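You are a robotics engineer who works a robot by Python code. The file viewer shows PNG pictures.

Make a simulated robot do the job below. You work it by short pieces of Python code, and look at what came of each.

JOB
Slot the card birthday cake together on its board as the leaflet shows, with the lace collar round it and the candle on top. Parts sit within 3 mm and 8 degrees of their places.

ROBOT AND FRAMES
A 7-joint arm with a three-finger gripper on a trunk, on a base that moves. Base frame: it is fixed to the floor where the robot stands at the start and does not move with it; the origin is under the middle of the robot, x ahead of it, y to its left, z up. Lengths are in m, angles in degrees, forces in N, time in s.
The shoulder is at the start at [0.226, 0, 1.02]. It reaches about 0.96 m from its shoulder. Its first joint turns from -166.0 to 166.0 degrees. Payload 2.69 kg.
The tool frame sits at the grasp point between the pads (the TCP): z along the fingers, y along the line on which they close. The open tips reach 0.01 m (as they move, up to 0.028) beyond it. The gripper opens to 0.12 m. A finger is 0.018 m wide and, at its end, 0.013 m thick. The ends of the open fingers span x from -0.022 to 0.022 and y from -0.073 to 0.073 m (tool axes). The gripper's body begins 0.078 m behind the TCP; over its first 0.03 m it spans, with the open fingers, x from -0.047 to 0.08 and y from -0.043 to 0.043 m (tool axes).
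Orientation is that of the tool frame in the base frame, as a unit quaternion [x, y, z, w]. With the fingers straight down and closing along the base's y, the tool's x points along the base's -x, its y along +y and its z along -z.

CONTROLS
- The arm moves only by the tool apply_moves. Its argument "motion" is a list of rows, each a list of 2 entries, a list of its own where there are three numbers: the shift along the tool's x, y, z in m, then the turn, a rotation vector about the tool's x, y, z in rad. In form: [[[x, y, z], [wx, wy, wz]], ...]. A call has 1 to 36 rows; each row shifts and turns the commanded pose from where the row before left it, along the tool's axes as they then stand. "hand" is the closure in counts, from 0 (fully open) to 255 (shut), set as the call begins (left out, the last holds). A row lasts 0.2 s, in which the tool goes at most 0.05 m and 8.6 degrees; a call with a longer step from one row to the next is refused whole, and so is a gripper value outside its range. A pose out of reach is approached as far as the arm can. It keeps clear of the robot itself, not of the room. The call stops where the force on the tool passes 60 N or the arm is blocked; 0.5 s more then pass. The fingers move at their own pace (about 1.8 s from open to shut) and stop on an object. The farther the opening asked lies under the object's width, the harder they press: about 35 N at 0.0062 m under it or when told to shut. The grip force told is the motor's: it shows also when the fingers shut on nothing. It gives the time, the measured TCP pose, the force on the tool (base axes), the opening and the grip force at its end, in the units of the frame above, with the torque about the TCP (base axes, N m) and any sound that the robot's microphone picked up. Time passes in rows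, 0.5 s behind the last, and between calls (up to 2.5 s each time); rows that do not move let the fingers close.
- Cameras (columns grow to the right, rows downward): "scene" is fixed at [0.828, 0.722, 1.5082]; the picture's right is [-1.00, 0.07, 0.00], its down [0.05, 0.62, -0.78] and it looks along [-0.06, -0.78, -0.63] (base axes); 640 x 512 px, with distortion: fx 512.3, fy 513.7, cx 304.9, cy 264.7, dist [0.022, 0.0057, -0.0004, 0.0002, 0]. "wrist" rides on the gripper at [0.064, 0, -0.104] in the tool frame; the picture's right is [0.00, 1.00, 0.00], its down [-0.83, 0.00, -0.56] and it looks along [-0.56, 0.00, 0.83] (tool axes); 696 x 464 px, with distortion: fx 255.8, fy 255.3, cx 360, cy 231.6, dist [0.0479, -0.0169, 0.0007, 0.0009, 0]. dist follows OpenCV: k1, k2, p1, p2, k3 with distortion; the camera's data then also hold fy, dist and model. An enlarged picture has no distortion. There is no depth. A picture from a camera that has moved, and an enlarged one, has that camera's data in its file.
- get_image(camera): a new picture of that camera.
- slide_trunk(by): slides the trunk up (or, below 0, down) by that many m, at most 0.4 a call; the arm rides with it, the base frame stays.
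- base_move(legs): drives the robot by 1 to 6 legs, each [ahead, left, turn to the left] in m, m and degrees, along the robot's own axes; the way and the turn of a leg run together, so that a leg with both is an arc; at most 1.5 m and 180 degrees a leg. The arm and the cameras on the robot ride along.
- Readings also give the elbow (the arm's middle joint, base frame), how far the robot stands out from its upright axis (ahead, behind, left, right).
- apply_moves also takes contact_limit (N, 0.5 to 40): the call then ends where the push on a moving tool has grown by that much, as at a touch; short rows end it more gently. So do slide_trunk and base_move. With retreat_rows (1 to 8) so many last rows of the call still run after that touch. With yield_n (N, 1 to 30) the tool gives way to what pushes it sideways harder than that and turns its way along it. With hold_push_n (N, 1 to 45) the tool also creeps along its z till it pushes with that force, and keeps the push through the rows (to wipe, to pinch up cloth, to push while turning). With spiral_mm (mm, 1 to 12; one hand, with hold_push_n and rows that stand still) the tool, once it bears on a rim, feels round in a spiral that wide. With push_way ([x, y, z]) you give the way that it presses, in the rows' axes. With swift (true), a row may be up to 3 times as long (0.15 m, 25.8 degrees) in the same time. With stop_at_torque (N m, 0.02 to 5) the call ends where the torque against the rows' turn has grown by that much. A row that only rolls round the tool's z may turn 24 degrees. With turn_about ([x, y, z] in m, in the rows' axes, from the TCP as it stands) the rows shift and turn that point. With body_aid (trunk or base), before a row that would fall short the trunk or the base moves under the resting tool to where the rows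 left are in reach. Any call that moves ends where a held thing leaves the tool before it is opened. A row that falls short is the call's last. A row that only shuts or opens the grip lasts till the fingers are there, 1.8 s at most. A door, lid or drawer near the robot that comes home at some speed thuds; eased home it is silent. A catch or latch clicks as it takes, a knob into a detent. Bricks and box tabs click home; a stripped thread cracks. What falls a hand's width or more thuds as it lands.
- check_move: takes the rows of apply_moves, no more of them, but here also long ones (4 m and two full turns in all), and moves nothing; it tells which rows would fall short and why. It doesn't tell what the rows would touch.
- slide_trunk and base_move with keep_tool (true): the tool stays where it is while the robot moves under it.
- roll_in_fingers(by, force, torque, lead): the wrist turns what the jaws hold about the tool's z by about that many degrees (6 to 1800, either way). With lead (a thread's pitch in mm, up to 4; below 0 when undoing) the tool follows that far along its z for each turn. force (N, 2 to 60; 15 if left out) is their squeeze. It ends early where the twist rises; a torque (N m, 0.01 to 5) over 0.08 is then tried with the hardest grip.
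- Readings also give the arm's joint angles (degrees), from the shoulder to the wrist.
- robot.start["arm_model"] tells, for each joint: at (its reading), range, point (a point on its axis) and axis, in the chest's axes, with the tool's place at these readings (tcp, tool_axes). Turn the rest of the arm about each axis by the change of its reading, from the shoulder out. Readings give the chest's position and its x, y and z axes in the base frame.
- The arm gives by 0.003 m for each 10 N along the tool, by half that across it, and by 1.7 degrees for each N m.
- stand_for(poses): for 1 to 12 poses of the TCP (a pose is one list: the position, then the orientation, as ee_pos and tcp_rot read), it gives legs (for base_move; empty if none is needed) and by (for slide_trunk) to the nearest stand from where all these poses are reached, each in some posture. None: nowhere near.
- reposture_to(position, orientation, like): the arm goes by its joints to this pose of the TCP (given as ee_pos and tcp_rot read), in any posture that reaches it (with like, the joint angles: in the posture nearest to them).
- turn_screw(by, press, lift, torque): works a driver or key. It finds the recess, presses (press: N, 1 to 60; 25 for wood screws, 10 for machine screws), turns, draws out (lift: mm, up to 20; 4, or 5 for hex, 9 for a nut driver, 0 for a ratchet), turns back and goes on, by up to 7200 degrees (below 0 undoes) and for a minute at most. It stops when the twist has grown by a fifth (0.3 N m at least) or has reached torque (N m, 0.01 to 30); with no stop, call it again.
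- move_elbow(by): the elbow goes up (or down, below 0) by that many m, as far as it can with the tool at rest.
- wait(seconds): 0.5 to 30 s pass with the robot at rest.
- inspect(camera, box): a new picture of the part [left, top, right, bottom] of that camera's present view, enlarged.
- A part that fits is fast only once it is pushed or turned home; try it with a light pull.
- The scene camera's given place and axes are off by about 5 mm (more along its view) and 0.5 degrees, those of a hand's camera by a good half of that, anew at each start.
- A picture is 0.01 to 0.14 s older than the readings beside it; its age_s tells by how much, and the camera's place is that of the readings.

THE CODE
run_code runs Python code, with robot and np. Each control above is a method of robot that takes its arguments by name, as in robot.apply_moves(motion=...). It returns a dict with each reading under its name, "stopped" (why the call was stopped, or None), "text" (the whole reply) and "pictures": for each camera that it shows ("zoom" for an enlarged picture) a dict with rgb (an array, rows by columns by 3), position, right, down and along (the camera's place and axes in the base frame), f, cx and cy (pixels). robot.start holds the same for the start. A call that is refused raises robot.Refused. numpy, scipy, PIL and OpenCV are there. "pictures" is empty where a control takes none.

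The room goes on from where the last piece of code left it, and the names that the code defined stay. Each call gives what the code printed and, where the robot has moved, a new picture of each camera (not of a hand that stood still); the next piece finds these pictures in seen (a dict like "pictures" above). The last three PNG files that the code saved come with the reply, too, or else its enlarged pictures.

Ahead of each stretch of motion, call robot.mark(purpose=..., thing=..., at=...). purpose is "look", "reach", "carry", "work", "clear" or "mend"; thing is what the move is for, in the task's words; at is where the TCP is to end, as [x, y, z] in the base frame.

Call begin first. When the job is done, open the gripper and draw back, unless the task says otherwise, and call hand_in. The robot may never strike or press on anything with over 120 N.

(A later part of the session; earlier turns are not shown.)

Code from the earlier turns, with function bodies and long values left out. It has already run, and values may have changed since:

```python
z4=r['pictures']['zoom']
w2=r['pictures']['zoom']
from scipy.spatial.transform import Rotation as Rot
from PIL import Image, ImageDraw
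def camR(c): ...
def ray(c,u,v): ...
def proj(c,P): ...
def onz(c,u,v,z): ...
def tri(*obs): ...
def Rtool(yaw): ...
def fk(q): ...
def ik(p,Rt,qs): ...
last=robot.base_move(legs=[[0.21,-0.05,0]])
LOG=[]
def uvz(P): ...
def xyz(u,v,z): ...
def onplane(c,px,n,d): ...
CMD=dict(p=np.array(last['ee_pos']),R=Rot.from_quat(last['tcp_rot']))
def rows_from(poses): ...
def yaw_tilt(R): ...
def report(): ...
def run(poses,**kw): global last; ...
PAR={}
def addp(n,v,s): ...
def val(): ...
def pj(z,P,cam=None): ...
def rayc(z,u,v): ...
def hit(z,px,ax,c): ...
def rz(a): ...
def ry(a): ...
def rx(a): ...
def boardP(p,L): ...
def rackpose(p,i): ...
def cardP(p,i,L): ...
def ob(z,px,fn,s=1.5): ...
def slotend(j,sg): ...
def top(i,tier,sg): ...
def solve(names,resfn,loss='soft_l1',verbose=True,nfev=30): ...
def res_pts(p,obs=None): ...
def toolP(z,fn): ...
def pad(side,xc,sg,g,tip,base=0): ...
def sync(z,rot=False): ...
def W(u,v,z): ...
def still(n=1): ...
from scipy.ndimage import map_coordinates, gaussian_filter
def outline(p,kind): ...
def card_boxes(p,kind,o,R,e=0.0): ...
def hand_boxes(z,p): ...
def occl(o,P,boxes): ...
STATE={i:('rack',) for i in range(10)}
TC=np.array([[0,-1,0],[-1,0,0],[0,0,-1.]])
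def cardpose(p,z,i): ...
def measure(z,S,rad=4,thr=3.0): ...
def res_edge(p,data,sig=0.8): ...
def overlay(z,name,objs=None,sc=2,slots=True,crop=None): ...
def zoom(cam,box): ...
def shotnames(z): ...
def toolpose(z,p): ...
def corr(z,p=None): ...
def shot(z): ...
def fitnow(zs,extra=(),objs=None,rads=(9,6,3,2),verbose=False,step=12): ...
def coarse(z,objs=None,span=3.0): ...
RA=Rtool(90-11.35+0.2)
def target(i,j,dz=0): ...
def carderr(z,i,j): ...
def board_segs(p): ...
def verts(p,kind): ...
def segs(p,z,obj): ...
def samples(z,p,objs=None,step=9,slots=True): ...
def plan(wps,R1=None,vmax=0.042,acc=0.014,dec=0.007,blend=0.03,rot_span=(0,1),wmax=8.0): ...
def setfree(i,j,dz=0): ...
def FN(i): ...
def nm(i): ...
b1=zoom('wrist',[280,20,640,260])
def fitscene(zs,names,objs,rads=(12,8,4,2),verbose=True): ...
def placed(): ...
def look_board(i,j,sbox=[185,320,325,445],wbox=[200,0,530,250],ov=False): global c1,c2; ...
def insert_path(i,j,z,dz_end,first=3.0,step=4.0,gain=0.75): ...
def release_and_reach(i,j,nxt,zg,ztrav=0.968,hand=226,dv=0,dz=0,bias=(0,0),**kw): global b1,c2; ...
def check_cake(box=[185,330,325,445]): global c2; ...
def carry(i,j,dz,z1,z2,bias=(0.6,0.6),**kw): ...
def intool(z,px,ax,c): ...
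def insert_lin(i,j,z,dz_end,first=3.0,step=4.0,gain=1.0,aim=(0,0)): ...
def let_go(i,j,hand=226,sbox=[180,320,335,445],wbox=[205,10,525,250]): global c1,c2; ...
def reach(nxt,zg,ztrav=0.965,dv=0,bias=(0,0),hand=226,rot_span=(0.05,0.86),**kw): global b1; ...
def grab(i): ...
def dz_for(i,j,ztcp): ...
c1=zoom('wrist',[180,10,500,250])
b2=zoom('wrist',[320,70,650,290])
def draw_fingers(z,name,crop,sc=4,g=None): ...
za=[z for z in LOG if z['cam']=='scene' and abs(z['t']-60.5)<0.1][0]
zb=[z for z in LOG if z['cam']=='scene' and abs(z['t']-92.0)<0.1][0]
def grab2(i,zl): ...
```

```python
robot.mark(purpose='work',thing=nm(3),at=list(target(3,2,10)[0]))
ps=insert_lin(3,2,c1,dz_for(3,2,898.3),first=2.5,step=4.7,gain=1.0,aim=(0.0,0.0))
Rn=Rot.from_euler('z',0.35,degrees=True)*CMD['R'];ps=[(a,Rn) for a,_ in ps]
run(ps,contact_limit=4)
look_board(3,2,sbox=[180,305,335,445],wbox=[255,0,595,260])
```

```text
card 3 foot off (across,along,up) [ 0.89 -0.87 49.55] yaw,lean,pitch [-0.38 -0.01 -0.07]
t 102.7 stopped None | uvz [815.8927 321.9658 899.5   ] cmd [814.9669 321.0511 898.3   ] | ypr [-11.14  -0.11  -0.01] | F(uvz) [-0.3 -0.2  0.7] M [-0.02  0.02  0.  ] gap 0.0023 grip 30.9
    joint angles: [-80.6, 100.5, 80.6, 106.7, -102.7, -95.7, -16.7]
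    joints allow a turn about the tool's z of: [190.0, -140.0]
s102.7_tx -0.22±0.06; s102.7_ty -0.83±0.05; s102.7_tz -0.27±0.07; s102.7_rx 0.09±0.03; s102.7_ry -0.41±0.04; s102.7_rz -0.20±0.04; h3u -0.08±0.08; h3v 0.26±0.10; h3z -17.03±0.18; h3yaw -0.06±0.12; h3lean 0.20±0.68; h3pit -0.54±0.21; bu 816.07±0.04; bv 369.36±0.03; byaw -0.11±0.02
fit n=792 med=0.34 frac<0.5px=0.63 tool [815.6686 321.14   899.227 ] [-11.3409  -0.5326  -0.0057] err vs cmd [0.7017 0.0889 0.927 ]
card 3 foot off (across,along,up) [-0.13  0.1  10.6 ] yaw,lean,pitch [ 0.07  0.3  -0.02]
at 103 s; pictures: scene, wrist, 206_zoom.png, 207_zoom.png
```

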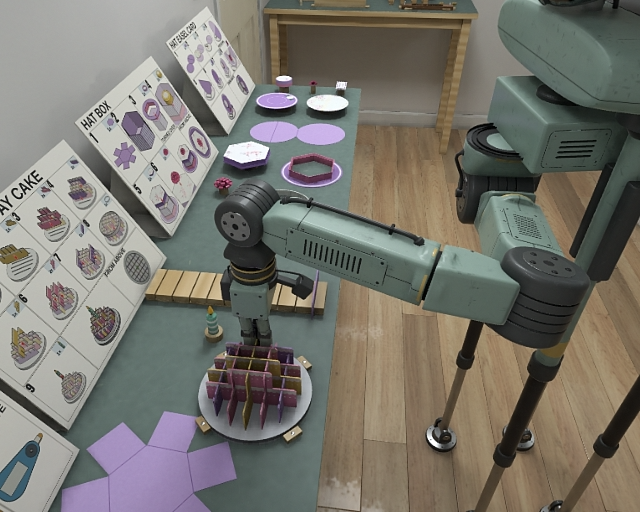

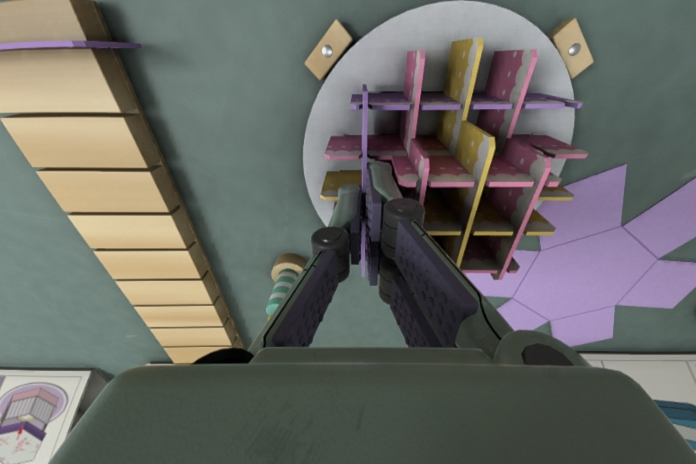

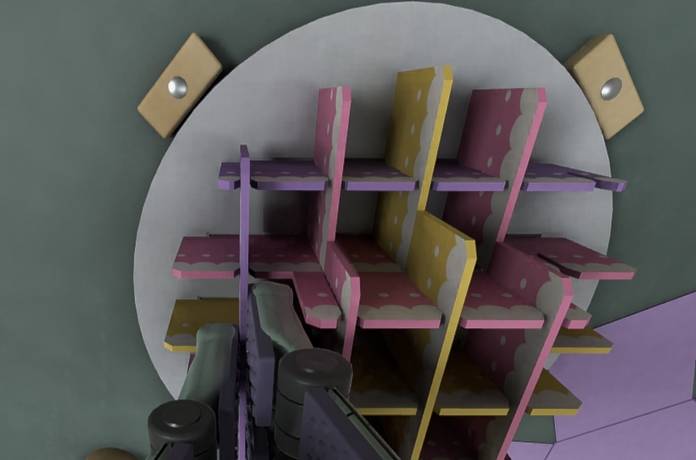

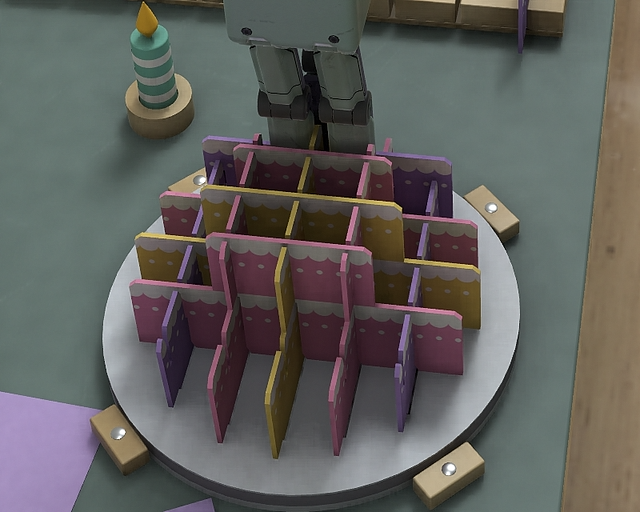

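```python
let_go(3,2,hand=241,wbox=[255,0,615,290])
overlay(c1,'o1')
```

```text
t 103.7 stopped None | uvz [815.1273 322.7301 899.7   ] cmd [814.9669 321.0511 898.3   ] | ypr [-11.14  -0.1   -0.13] | F(uvz) [-0.  -0.3 -0.5] M [-0.02  0.03  0.01] gap 0.0073 grip 0.0
    mean force: [-0.38, -0.48, 0.62]
    joint angles: [-80.6, 100.5, 80.5, 106.6, -102.7, -95.7, -16.5]
    joints allow a turn about the tool's z of: [190.0, -140.0]
fit n=838 med=0.07 frac<0.5px=0.97 tool [815.8233 322.037  899.6951] [-11.1971  -0.2317   0.0107] err vs cmd [0.8565 0.9859 1.3951]
board [815.41, 369.69, -0.14]
1 vA [-47.84, 0.2, 0.08, 0.0, 0.22, -0.06]
2 vA [48.22, -0.18, -0.02, -0.1, 0.37, -0.07]
3 vB [47.96, 0.52, 0.03, -0.22, -0.44, -0.05]
4 pA [-23.87, 0.56, 0.11, 0.05, 0.18, -0.06]
5 yB [-0.16, 0.54, 0.05, -0.08, 0.02, 0.01]
6 pB [-24.28, 0.54, 0.02, -0.14, 0.0, -0.03]
7 yA [0.2, 0.45, -0.01, -0.05, 0.38, -0.05]
8 pB [24.66, 0.61, 0.07, -0.07, -1.18, 0.01]
9 pA [24.2, 0.28, -0.07, -0.04, 1.11, -0.05]
at 104 s; pictures: scene, wrist, o2.png, o1.png
```

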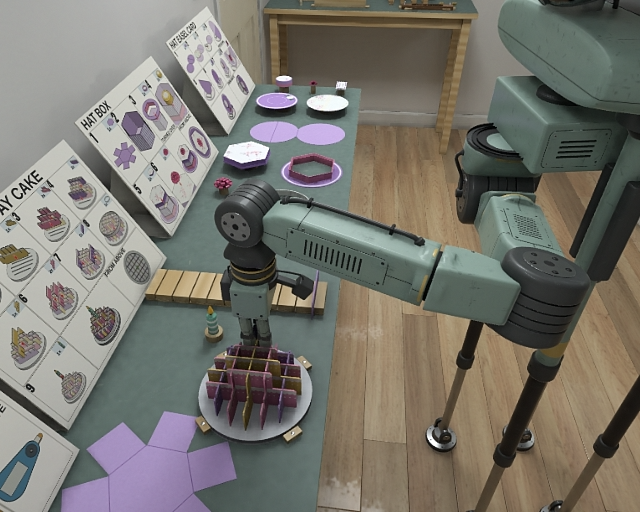

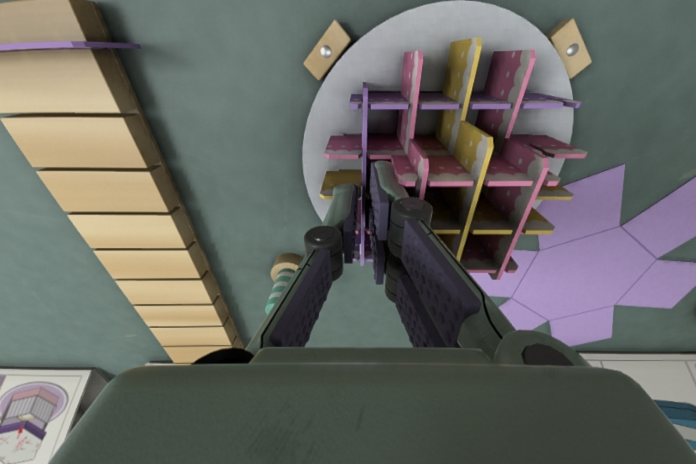

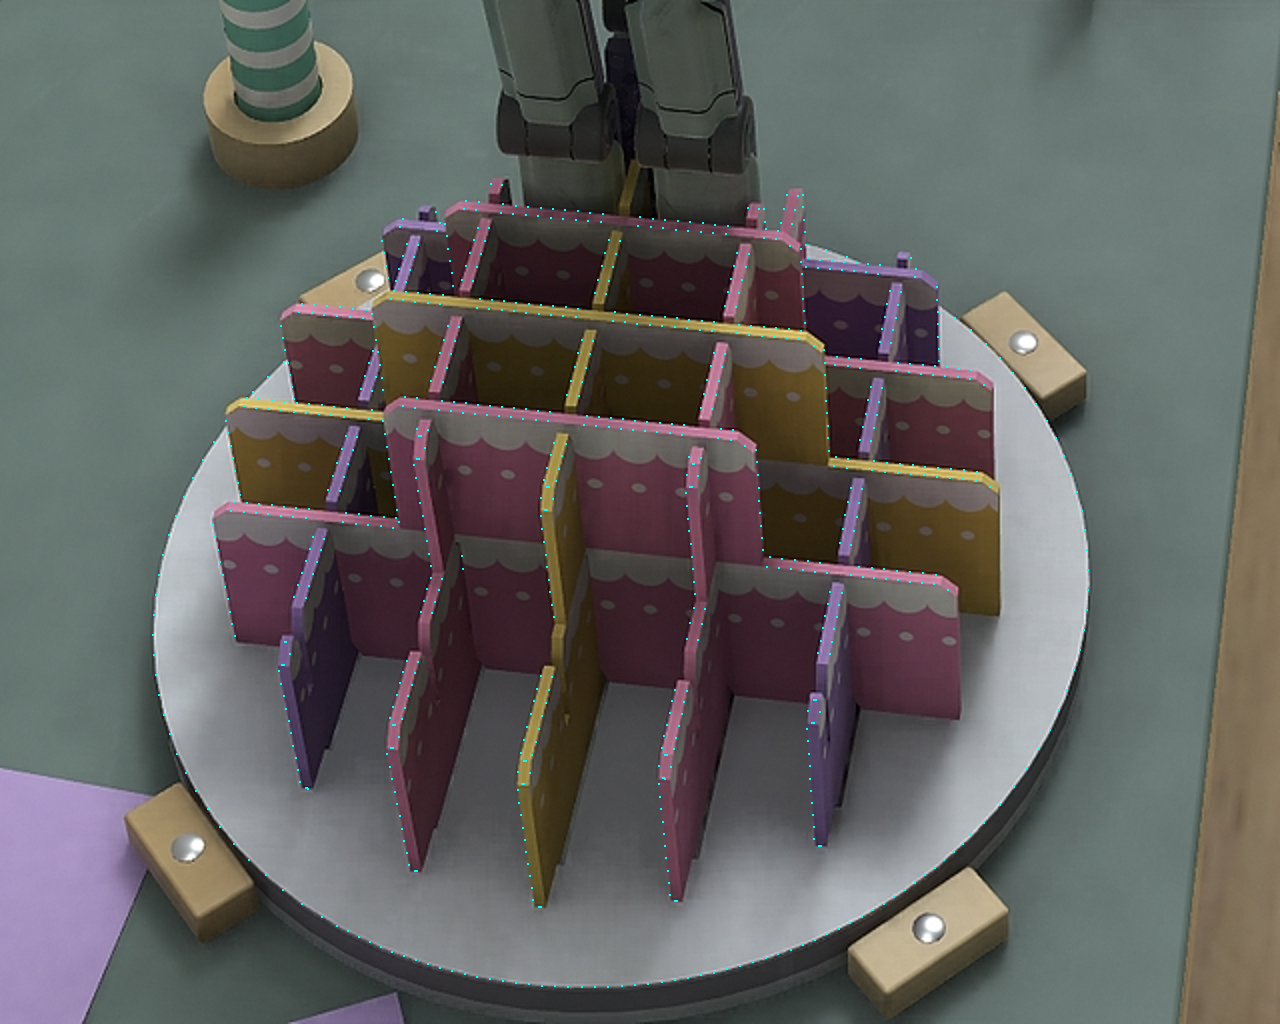

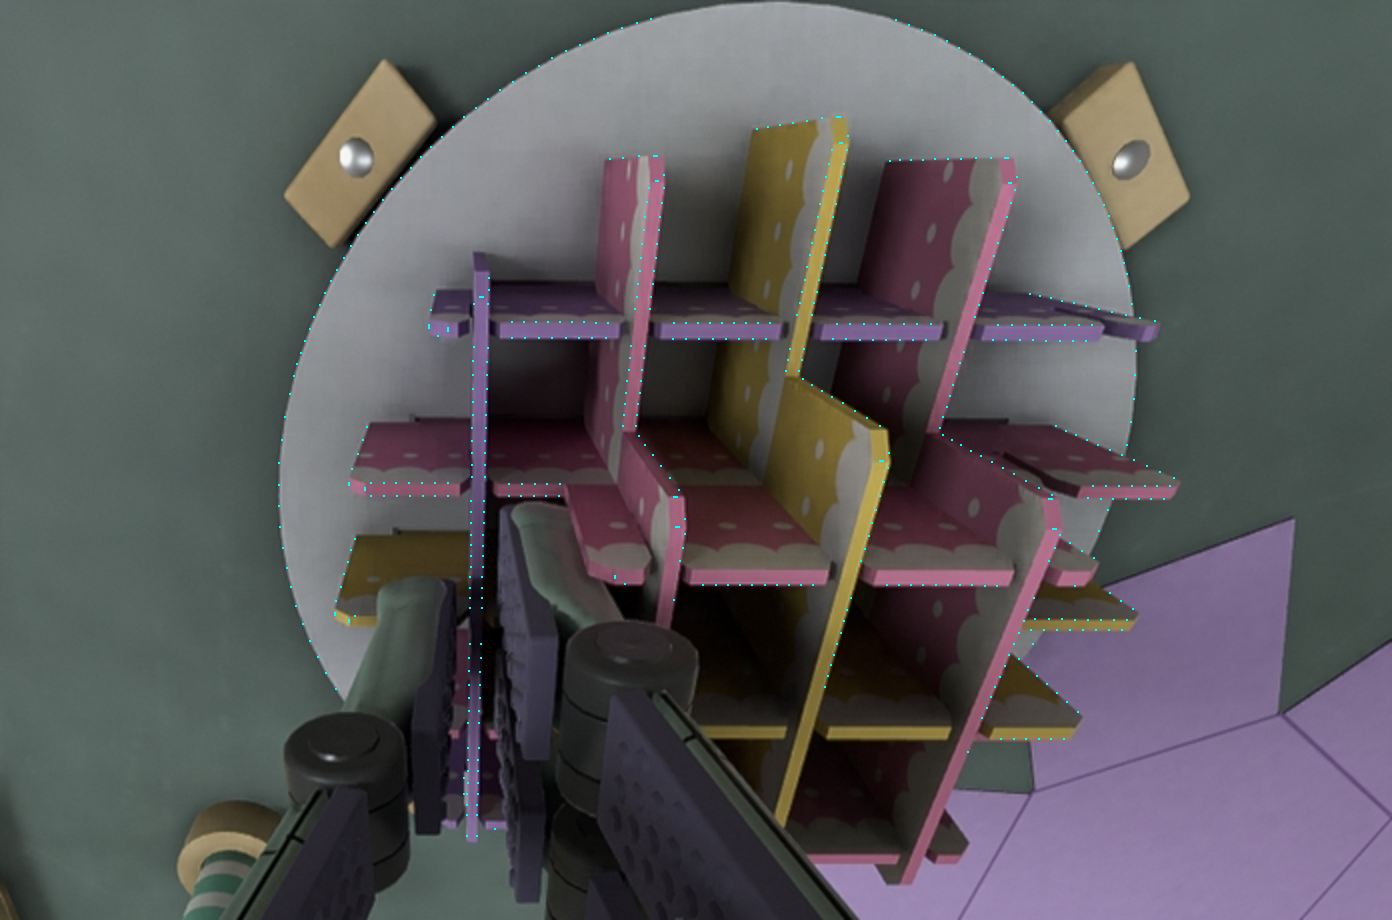

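```python
PAR['f3z'][2]=0.2
g=CMD['p']+W(0,-22,17)
robot.mark(purpose='clear',thing=nm(3),at=list(g))
run(plan([g],acc=0.006,dec=0.014))
c=CMD['p'].copy();p=val();g=W(p['k0u']-0.2,p['k0v']+12-0.25,881.2)
robot.mark(purpose='reach',thing=nm(0),at=list(g))
ps=plan([[g[0],g[1],0.935],g],RA,blend=0.025,rot_span=(0.03,0.8),wmax=8.3)
t=robot.check_move(motion=rows_from(ps))['text'];print(len(ps),t);assert 'every row is in reach' in t
run(ps,hand=226)
check_cake()
b1=zoom('wrist',[210,70,540,290]);b3=zoom('scene',[270,235,375,319])
overlay(b1,'o1')
```

```text
t 105.0 stopped None | uvz [818.0081 297.7077 915.6   ] cmd [814.9669 299.0511 915.3   ] | ypr [-11.14  -0.11  -0.01] | F(uvz) [-0.7 -0.6  0.1] M [-0.01  0.01  0.01] gap 0.0073 grip 0.0
    joint angles: [-79.6, 101.7, 78.4, 108.5, -104.7, -96.8, -20.0]
    joints allow a turn about the tool's z of: [190.0, -110.0]
15 every row is in reach
t 108.3 stopped None | uvz [746.5861 152.5121 882.7   ] cmd [744.2067 151.2291 881.2   ] | ypr [78.8  -0.07 -0.09] | F(uvz) [-0.3 -0.2 -0.3] M [-0.01 -0.   -0.01] gap 0.0132 grip 0.1
    joint angles: [-80.2, 105.6, 78.2, 134.7, -109.4, -87.0, -134.7]
    joints allow a turn about the tool's z of: [310.0, -40.0]
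fit n=647 med=0.06 frac<0.5px=0.94
board [np.float64(815.41), np.float64(369.68), np.float64(-0.14)]
1 vA [-47.83, 0.16, -0.04, 0.02, 0.24, 0.0]
2 vA [48.22, -0.03, 0.05, -0.09, 0.35, 0.05]
3 vB [47.91, 0.52, -0.01, -0.18, -0.37, 0.04]
4 pA [-23.79, 0.42, -0.1, 0.05, 0.14, -0.03]
5 yB [-0.12, 0.55, 0.02, -0.08, 0.0, -0.01]
6 pB [-24.36, 0.29, -0.06, 0.34, 1.67, -0.76]
7 yA [0.22, 0.44, -0.09, -0.05, 0.35, -0.01]
8 pB [24.64, 0.56, 0.05, -0.12, -1.17, -0.08]
9 pA [24.24, 0.32, -0.06, -0.01, 1.08, -0.01]
at 108 s; pictures: scene, wrist, o1.png
```

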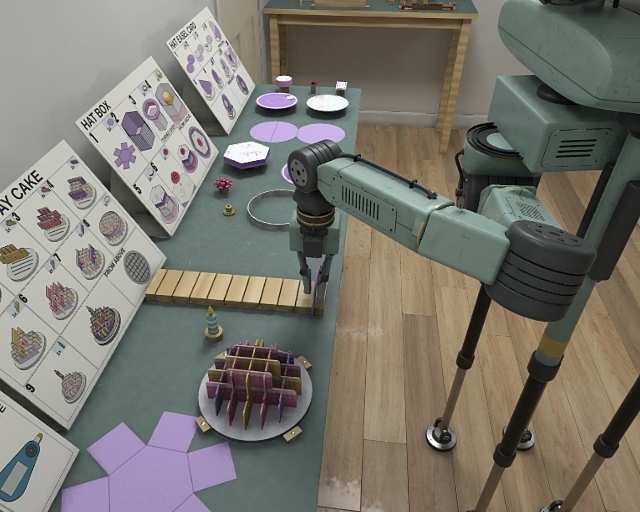

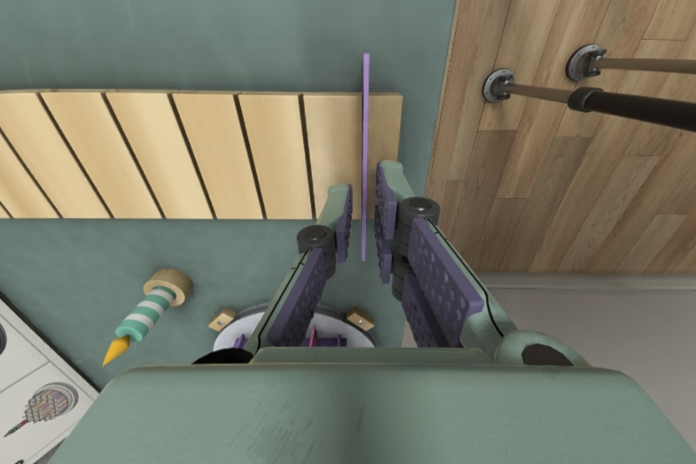

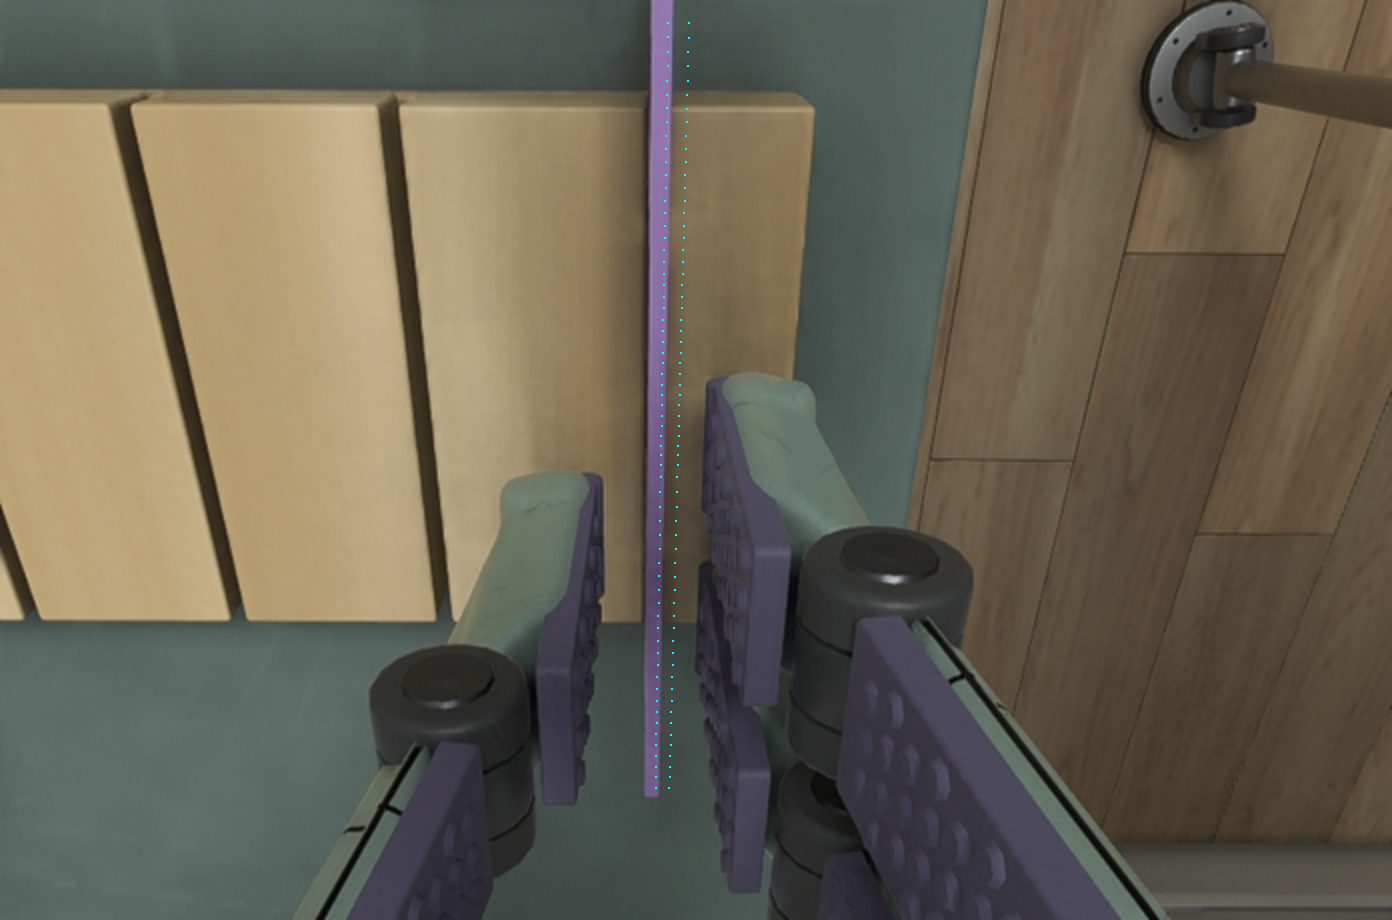

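```python
b2=zoom('wrist',[190,40,540,273])
im=b2['rgb'].astype(float);m=((im[:,:,2]-im[:,:,1])>22)[:,335:360];rows=np.where(m.sum(1)>=3)[0];print(rows.min(),rows.max())
def cen(r): return 335+np.where(m[r])[0].mean()
O=[(b2,np.array([cen(rows.min()+2),rows.min()-0.5]),lambda p:cardP(p,0,[0,-p['vL1'],p['H1']-p['ch']]),0.7),(b2,np.array([cen(rows.max()-2),rows.max()+0.5]),top(0,1,1),0.7)]
solve(shotnames(b2),lambda p:res_pts(p,O));print(toolpose(b2,val())[0],val()['k0u'],val()['k0v'],res_pts(val(),O))
for n,v in zip(FN(6),[-24.28,0.54,0.02,-0.14,0,-0.03]): PAR[n][0]=v
```

```text
26 434
s108.3_tx -1.74±0.15; s108.3_ty 0.11±0.13; s108.3_tz -0.47±0.33; s108.3_rx -0.02±0.15; s108.3_ry 0.01±0.15; s108.3_rz 0.01±0.10
[744.8413 152.6257 882.2335] 744.4067122281624 139.47911558941718 [ 0.0327  0.2871  0.2284 -0.8368]
at 108 s; pictures: 220_zoom.png
```

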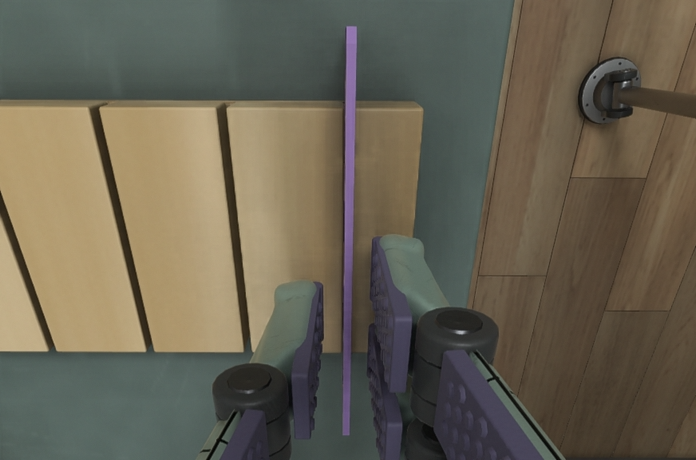

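```python
HN=grab2(0,b2)
carry(0,-2,48,0.975,1.003,blend=0.025,bias=(1.0,-1.3),rot_span=(0.12,0.8),wmax=8.3,dec=0.005)
look_board(0,-2,sbox=[180,325,335,450],wbox=[130,0,460,250],ov=True)
```

```text
in hand [ -0.4438 -13.1137 -18.6974] 0.09707042545079451
t 109.2 stopped None | uvz [746.39   152.4728 882.6   ] cmd [744.2067 151.2291 881.2   ] | ypr [78.8  -0.07 -0.09] | F(uvz) [-1.4 -0.2  0.2] M [0.01 0.03 0.  ] gap 0.0021 grip 31.6
    mean force: [-0.14, 0.12, -0.03]
    joint angles: [-80.2, 105.6, 78.2, 134.7, -109.4, -87.0, -134.7]
    joints allow a turn about the tool's z of: [310.0, -40.0]
20 every row is in reach
t 113.5 stopped None | uvz [828.8459 420.5428 938.4   ] cmd [827.673  418.9402 938.2697] | ypr [-11.71  -0.13   0.1 ] | F(uvz) [ 0.  -0.2 -0.1] M [-0.01  0.03  0.  ] gap 0.0021 grip 31.3
    joint angles: [-78.5, 102.3, 79.8, 87.7, -101.9, -100.4, 0.0]
    joints allow a turn about the tool's z of: [170.0, -170.0]
s113.5_tx 0.12±0.06; s113.5_ty -0.93±0.06; s113.5_tz 0.32±0.08; s113.5_rx -0.07±0.03; s113.5_ry 0.00±0.04; s113.5_rz 0.14±0.03; h0u 0.11±0.07; h0v -12.89±0.06; h0z -18.67±0.14; h0yaw -0.16±0.10; h0lean -0.53±0.17; h0pit 0.09±0.14; bu 815.41±0.03; bv 369.74±0.03; byaw -0.14±0.02
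fit n=762 med=0.10 frac<0.5px=0.93 tool [828.97   419.6147 938.7221] [-11.5637  -0.1116   0.0336] err vs cmd [1.297  0.6745 0.4524]
card 0 foot off (across,along,up) [-1.47  0.71 48.44] yaw,lean,pitch [-0.23 -0.47  0.19]
at 114 s; pictures: scene, wrist, o1.png, o2.png
```

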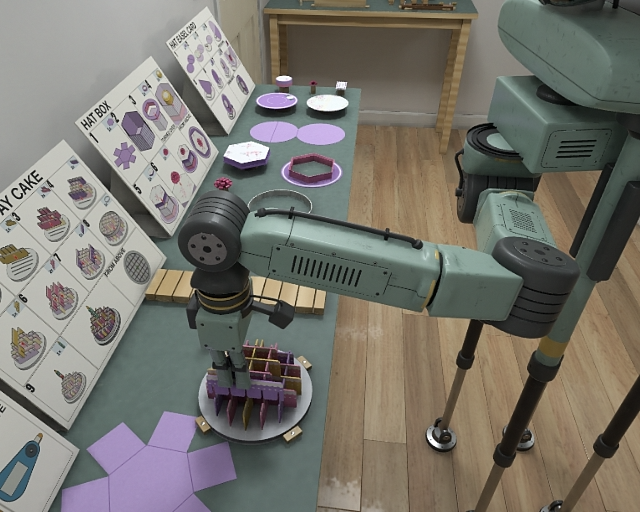

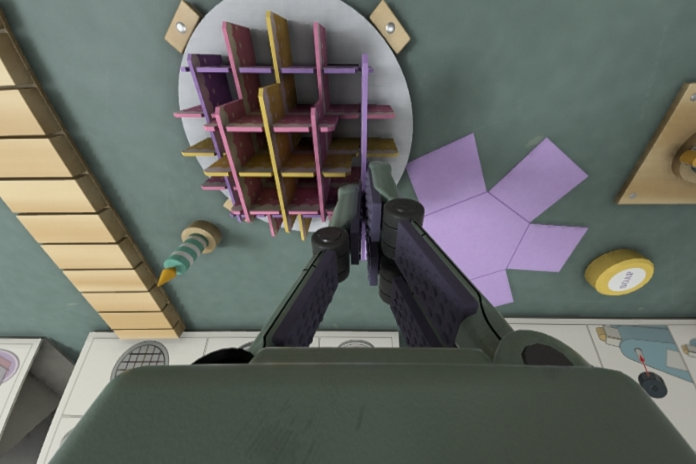

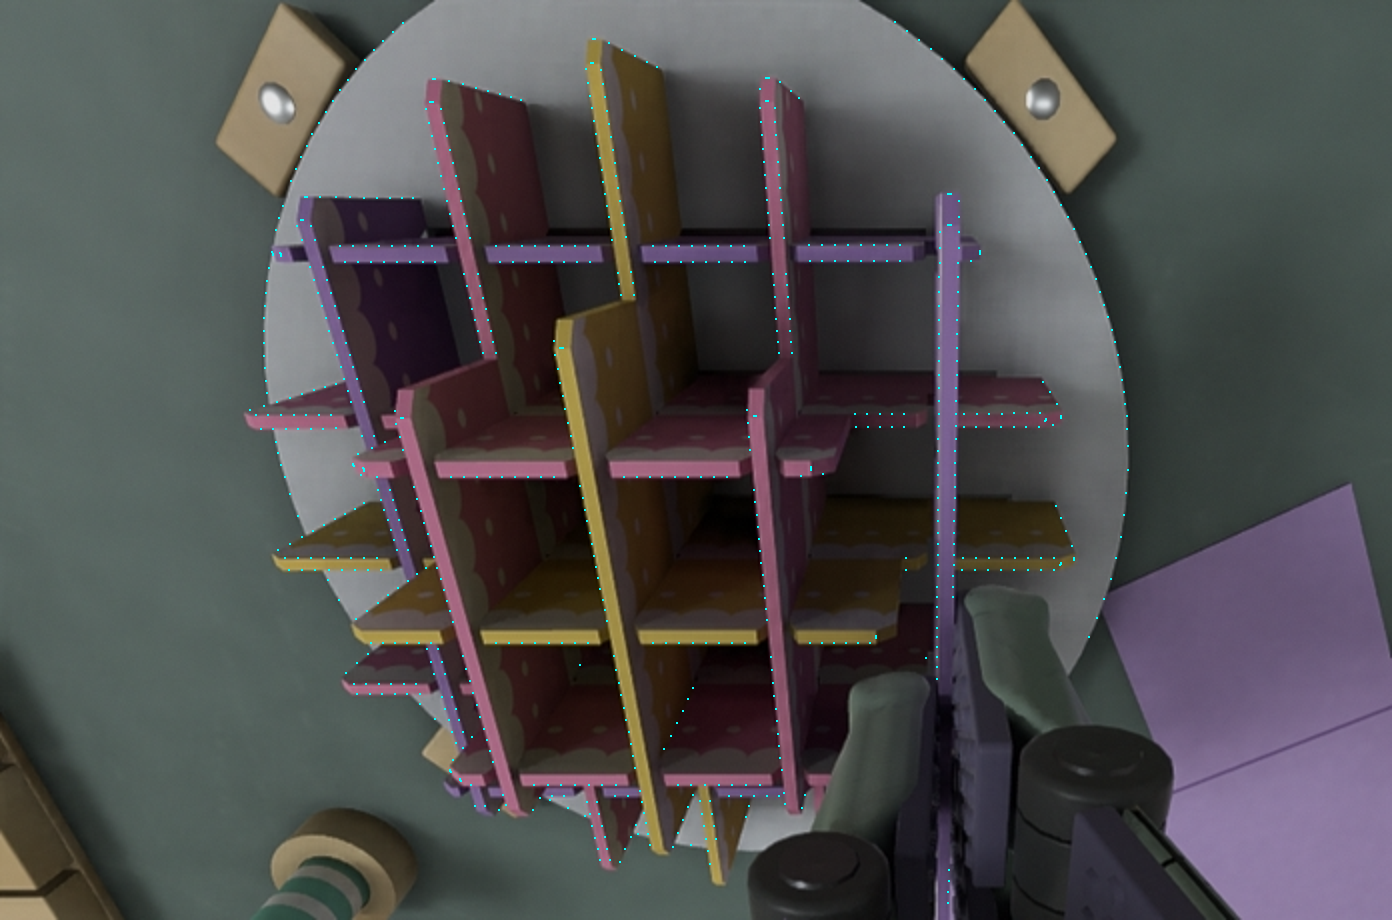

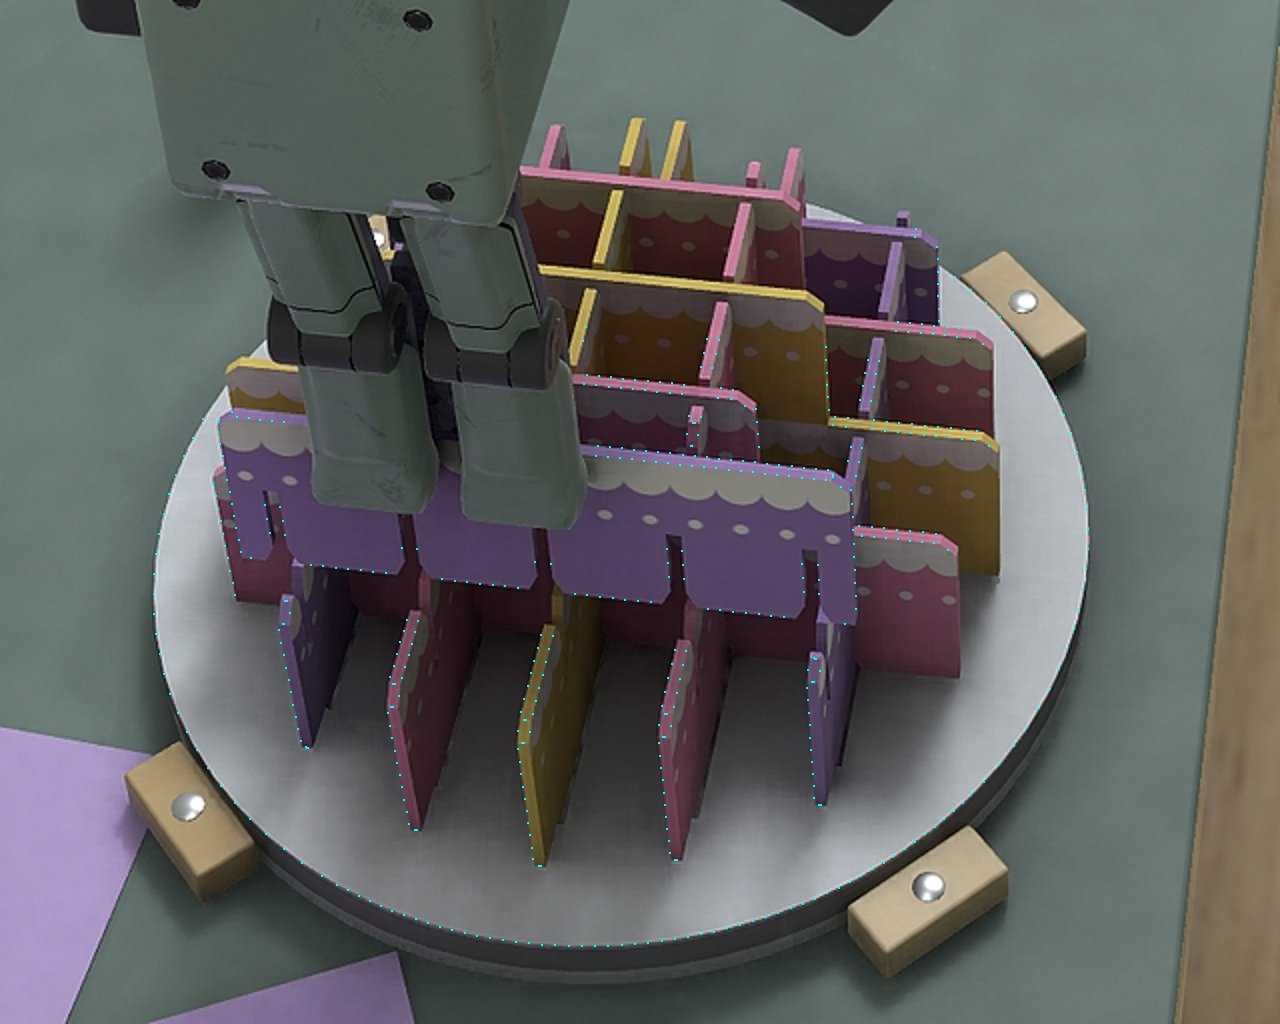

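```python
robot.mark(purpose='work',thing=nm(0),at=list(target(0,-2,9)[0]))
ps=insert_lin(0,-2,c1,dz_for(0,-2,898.3),first=2.5,step=4.7,gain=1.0,aim=(-0.45,0.15))
Rn=Rot.from_euler('z',0.1,degrees=True)*CMD['R'];ps=[(a,Rn) for a,_ in ps]
run(ps,contact_limit=4)
look_board(0,-2,sbox=[180,325,335,450],wbox=[110,0,450,260])
```

```text
card 0 foot off (across,along,up) [-1.47  0.71 48.44] yaw,lean,pitch [-0.23 -0.47  0.19]
t 115.8 stopped None | uvz [828.3378 417.9929 899.1   ] cmd [827.1098 417.926  898.3   ] | ypr [-11.59  -0.13   0.1 ] | F(uvz) [-0.8 -0.3 -0.4] M [ 0.01 -0.01 -0.01] gap 0.0021 grip 31.4
    joint angles: [-79.1, 98.8, 81.8, 90.3, -98.9, -98.0, -1.1]
    joints allow a turn about the tool's z of: [170.0, -170.0]
s115.8_tx 0.56±0.05; s115.8_ty 0.25±0.05; s115.8_tz 0.79±0.06; s115.8_rx -0.11±0.03; s115.8_ry -0.03±0.04; s115.8_rz 0.08±0.03; h0u 0.07±0.06; h0v -12.90±0.06; h0z -18.60±0.14; h0yaw -0.19±0.09; h0lean -0.46±0.19; h0pit 0.07±0.16; bu 815.44±0.03; bv 369.73±0.03; byaw -0.15±0.02
fit n=693 med=0.16 frac<0.5px=0.88 tool [828.8931 418.241  899.8881] [-11.5158  -0.1301  -0.0096] err vs cmd [1.7833 0.315  1.5881]
card 0 foot off (across,along,up) [-0.14  0.6   9.66] yaw,lean,pitch [-0.21 -0.44  0.2 ]
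at 116 s; pictures: scene, wrist, 228_zoom.png, 229_zoom.png
```

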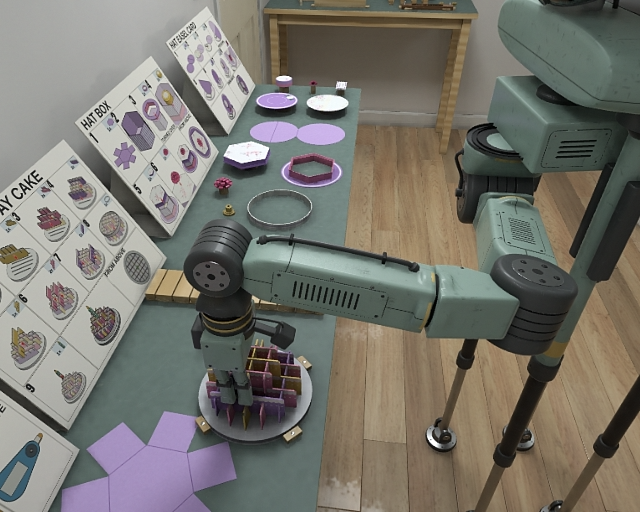

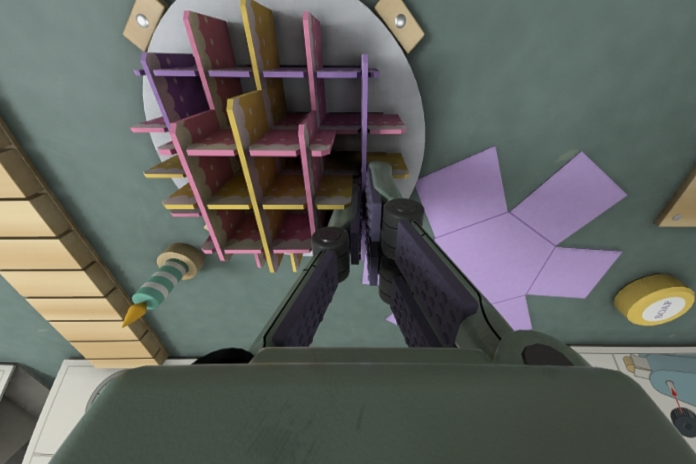

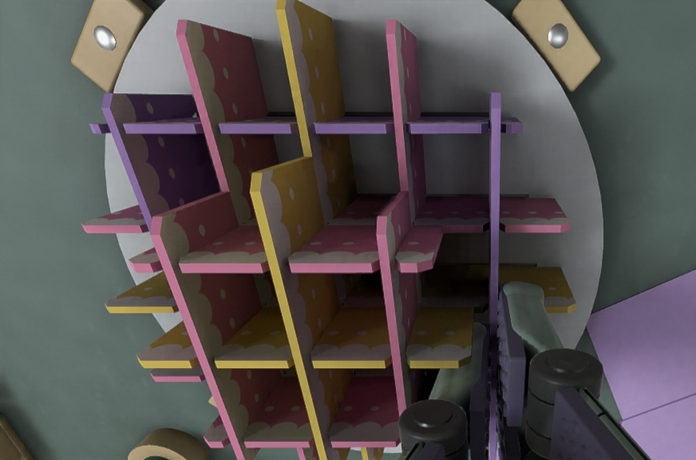

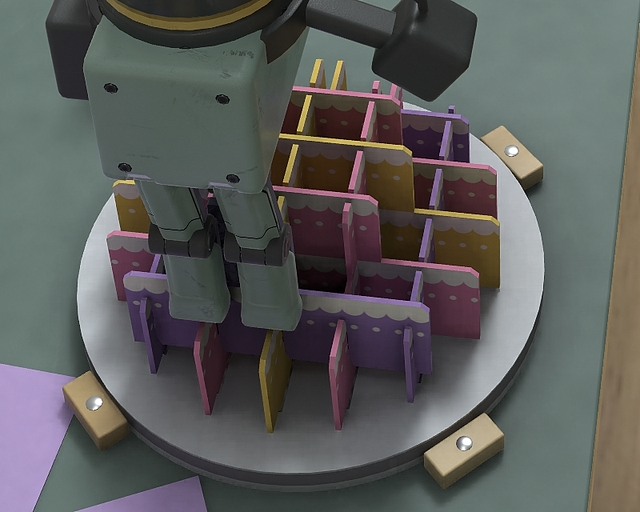

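```python
let_go(0,-2,hand=236,sbox=[180,325,335,450],wbox=[110,0,450,260])
# collar: white top rim in the scene picture z4 and the wrist picture w2
def rim_points(z,thr):
    im=z['rgb'].astype(float);m=(im.min(2)>thr);return np.argwhere(m)[:,::-1].astype(float)
addp('ru',860,30);addp('rv',-176,30);addp('rz',838,10);addp('rR',77,10)
def ringpts(p,r,z,n=180,c=None):
    a=np.linspace(0,2*np.pi,n,endpoint=False);return np.stack([p['ru']+r*np.cos(a),p['rv']+r*np.sin(a),z+0*a],1)
def ridge(z,P,rad):
    q=pj(z,P);t=np.roll(q,-1,0)-np.roll(q,1,0);t/=np.linalg.norm(t,axis=1)[:,None];n=np.c_[-t[:,1],t[:,0]]
    im=gaussian_filter(z['rgb'].astype(float).min(2),1.0);d=np.arange(-rad,rad+.01,0.25);Q=q[:,None]+n[:,None]*d[None,:,None]
    pr=map_coordinates(im,[Q[...,1],Q[...,0]],order=1);j=pr.argmax(1)
    return q+n*d[j][:,None],n,pr.max(1)>150
for rad in (20,8,3):
    p=val();D=[(z,)+ridge(z,ringpts(p,p['rR'],p['rz']),rad) for z in (z4,w2)]
    f=lambda p:np.concatenate([((pj(z,ringpts(p,p['rR'],p['rz']))-m)*n).sum(1)[ok] for z,m,n,ok in D])
    solve(['ru','rv','rz','rR'],f,loss='cauchy');print(np.median(np.abs(f(val()))))
p=val()
# lower edge, near side
o,d=rayc(z4,372,373);ts=np.linspace(900,1400,5001);Q=o+ts[:,None]*d;k=np.argmax(np.hypot(Q[:,0]-p['ru'],Q[:,1]-p['rv'])<p['rR']+0.7);print('bottom',Q[k])
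print(z4['rgb'][252,197:210].min(1),z4['rgb'][246,535:548].min(1),1250/z4['f'])
r=zoom('scene',[240,180,320,244])
```

```text
t 116.5 stopped None | uvz [829.2395 418.5819 900.    ] cmd [827.1098 417.926  898.3   ] | ypr [-11.59  -0.13   0.1 ] | F(uvz) [ 0.4  0.6 -0.6] M [-0.02  0.03  0.01] gap 0.0082 grip 0.2
    mean force: [-0.16, -0.05, 0.01]
    joint angles: [-79.0, 98.8, 81.8, 90.1, -98.8, -98.0, -1.0]
    joints allow a turn about the tool's z of: [170.0, -170.0]
fit n=700 med=0.11 frac<0.5px=0.96 tool [829.916  418.3503 900.1748] [-11.5449  -0.1205   0.0265] err vs cmd [2.8062 0.4243 1.8748]
board [815.42, 369.77, -0.14]
0 vB [-48.32, 0.3, 0.05, 0.03, 0.32, -0.07]
1 vA [-47.86, 0.23, 0.03, -0.01, 0.24, 0.06]
2 vA [48.23, -0.06, 0.05, -0.07, 0.12, -0.03]
3 vB [47.84, 0.45, -0.0, -0.12, -0.45, -0.07]
4 pA [-23.9, 0.52, -0.06, 0.02, 0.32, 0.08]
5 yB [-0.09, 0.48, 0.01, -0.17, 0.01, -0.12]
6 pB [-24.26, 0.53, 0.0, -0.17, -0.0, -0.11]
7 yA [0.17, 0.47, -0.0, -0.04, 0.26, 0.05]
8 pB [24.71, 0.56, -0.0, -0.16, -1.11, -0.06]
9 pA [24.11, 0.36, 0.22, -0.0, 0.36, -0.1]
ru 863.54±0.11; rv -166.16±0.19; rz 834.81±0.11; rR 75.58±0.06
0.6323257652445342
ru 863.44±0.07; rv -165.76±0.11; rz 835.01±0.07; rR 76.34±0.04
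0.1627515421688076
ru 863.44±0.07; rv -165.76±0.11; rz 835.01±0.07; rR 76.34±0.04
0.2403374786690602
bottom [851.4536 -89.6609 818.6231]
[ 97 102  83 104 255 224 246 172 108 128 120 115 113] [ 85  91  93  49 213 249 237 238  95  93  99  99 100] 0.4574063231850117
at 117 s; pictures: scene, wrist, o2.png
```

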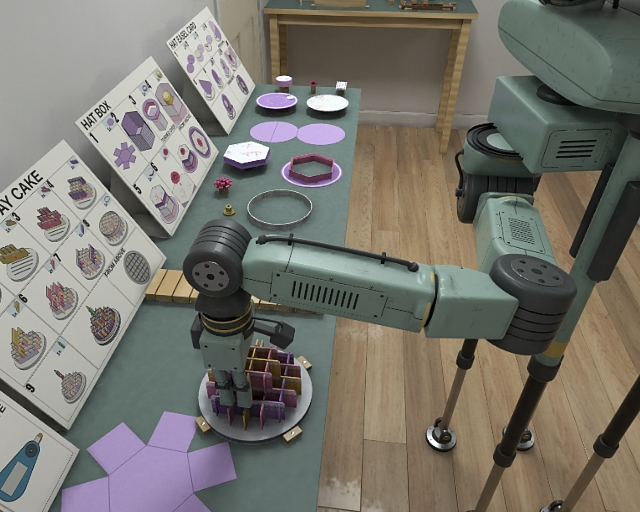

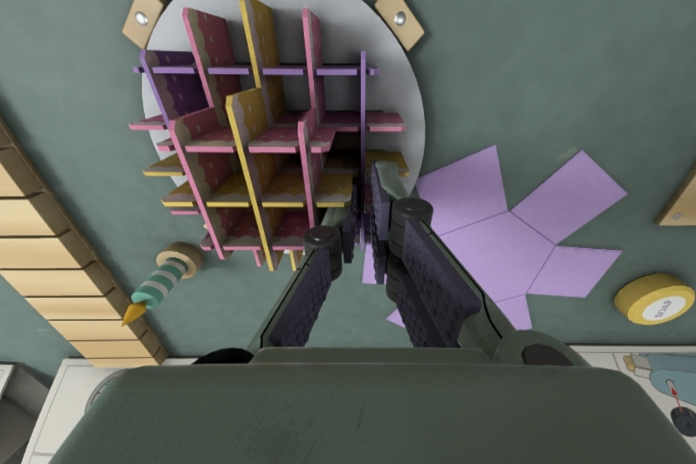

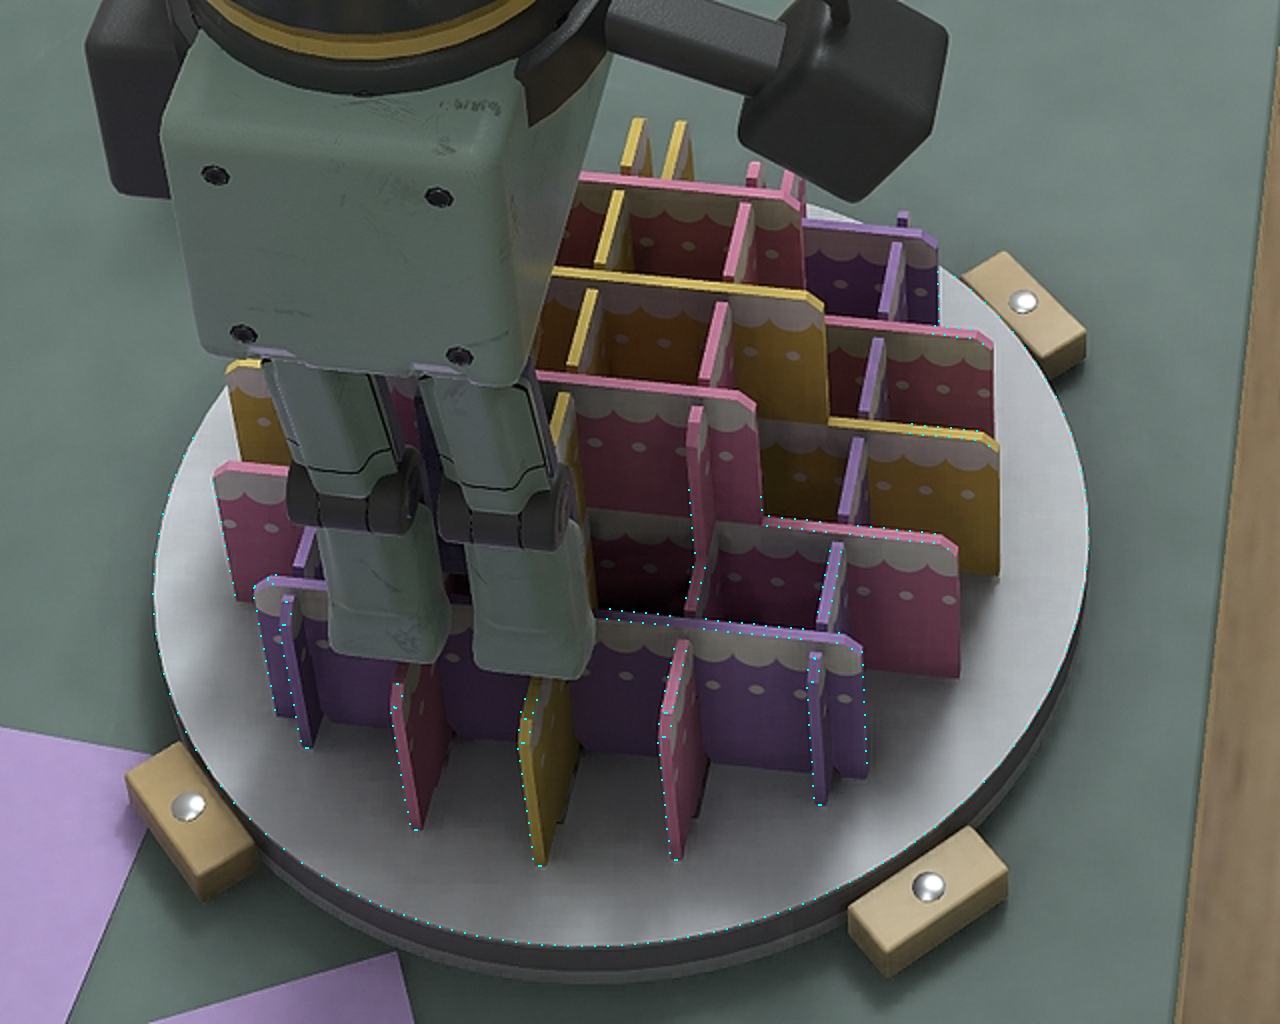

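```python
PAR['f0z'][2]=0.2
TH_R=10.3;RC=Rtool(-11.35+TH_R)
nr=np.array([-np.sin(np.radians(TH_R)),np.cos(np.radians(TH_R)),0])
p=val();gu=np.array([p['ru'],p['rv'],0])+nr*75.9
c=CMD['p'].copy();g=W(gu[0],gu[1],882)
robot.mark(purpose='reach',thing='lace collar',at=list(W(gu[0],gu[1],852)))
a=c+W(0,5,0);a[2]=0.968
ps=plan([a,[g[0],g[1],0.93],g],RC,blend=[0.025,0.04],rot_span=(0.12,0.9))
t=robot.check_move(motion=rows_from(ps))['text'];print(len(ps),t);assert 'every row is in reach' in t
print(np.round([uvz(a)*1000 for a,_ in ps[:9]]))
run(ps)
r1=zoom('wrist',[100,20,430,260]);r2=zoom('scene',[235,175,330,251])
```

```text
20 every row is in reach
[[827. 419. 909.]
 [827. 420. 934.]
 [827. 418. 959.]
 [828. 394. 966.]
 [830. 359. 963.]
 [832. 318. 960.]
 [834. 276. 957.]
 [835. 235. 954.]
 [837. 193. 951.]]
t 120.9 stopped None | uvz [849.7174 -90.9528 882.8   ] cmd [849.8716 -91.0817 882.    ] | ypr [-1.15  0.11  0.12] | F(uvz) [ 0.  -0.6  0.3] M [0.01 0.04 0.  ] gap 0.0082 grip 0.1
    joint angles: [-31.7, 106.0, 84.7, 115.9, -106.9, -87.8, -83.6]
    joints allow a turn about the tool's z of: [260.0, -90.0]
at 121 s; pictures: scene, wrist, 238_zoom.png, 239_zoom.png
```

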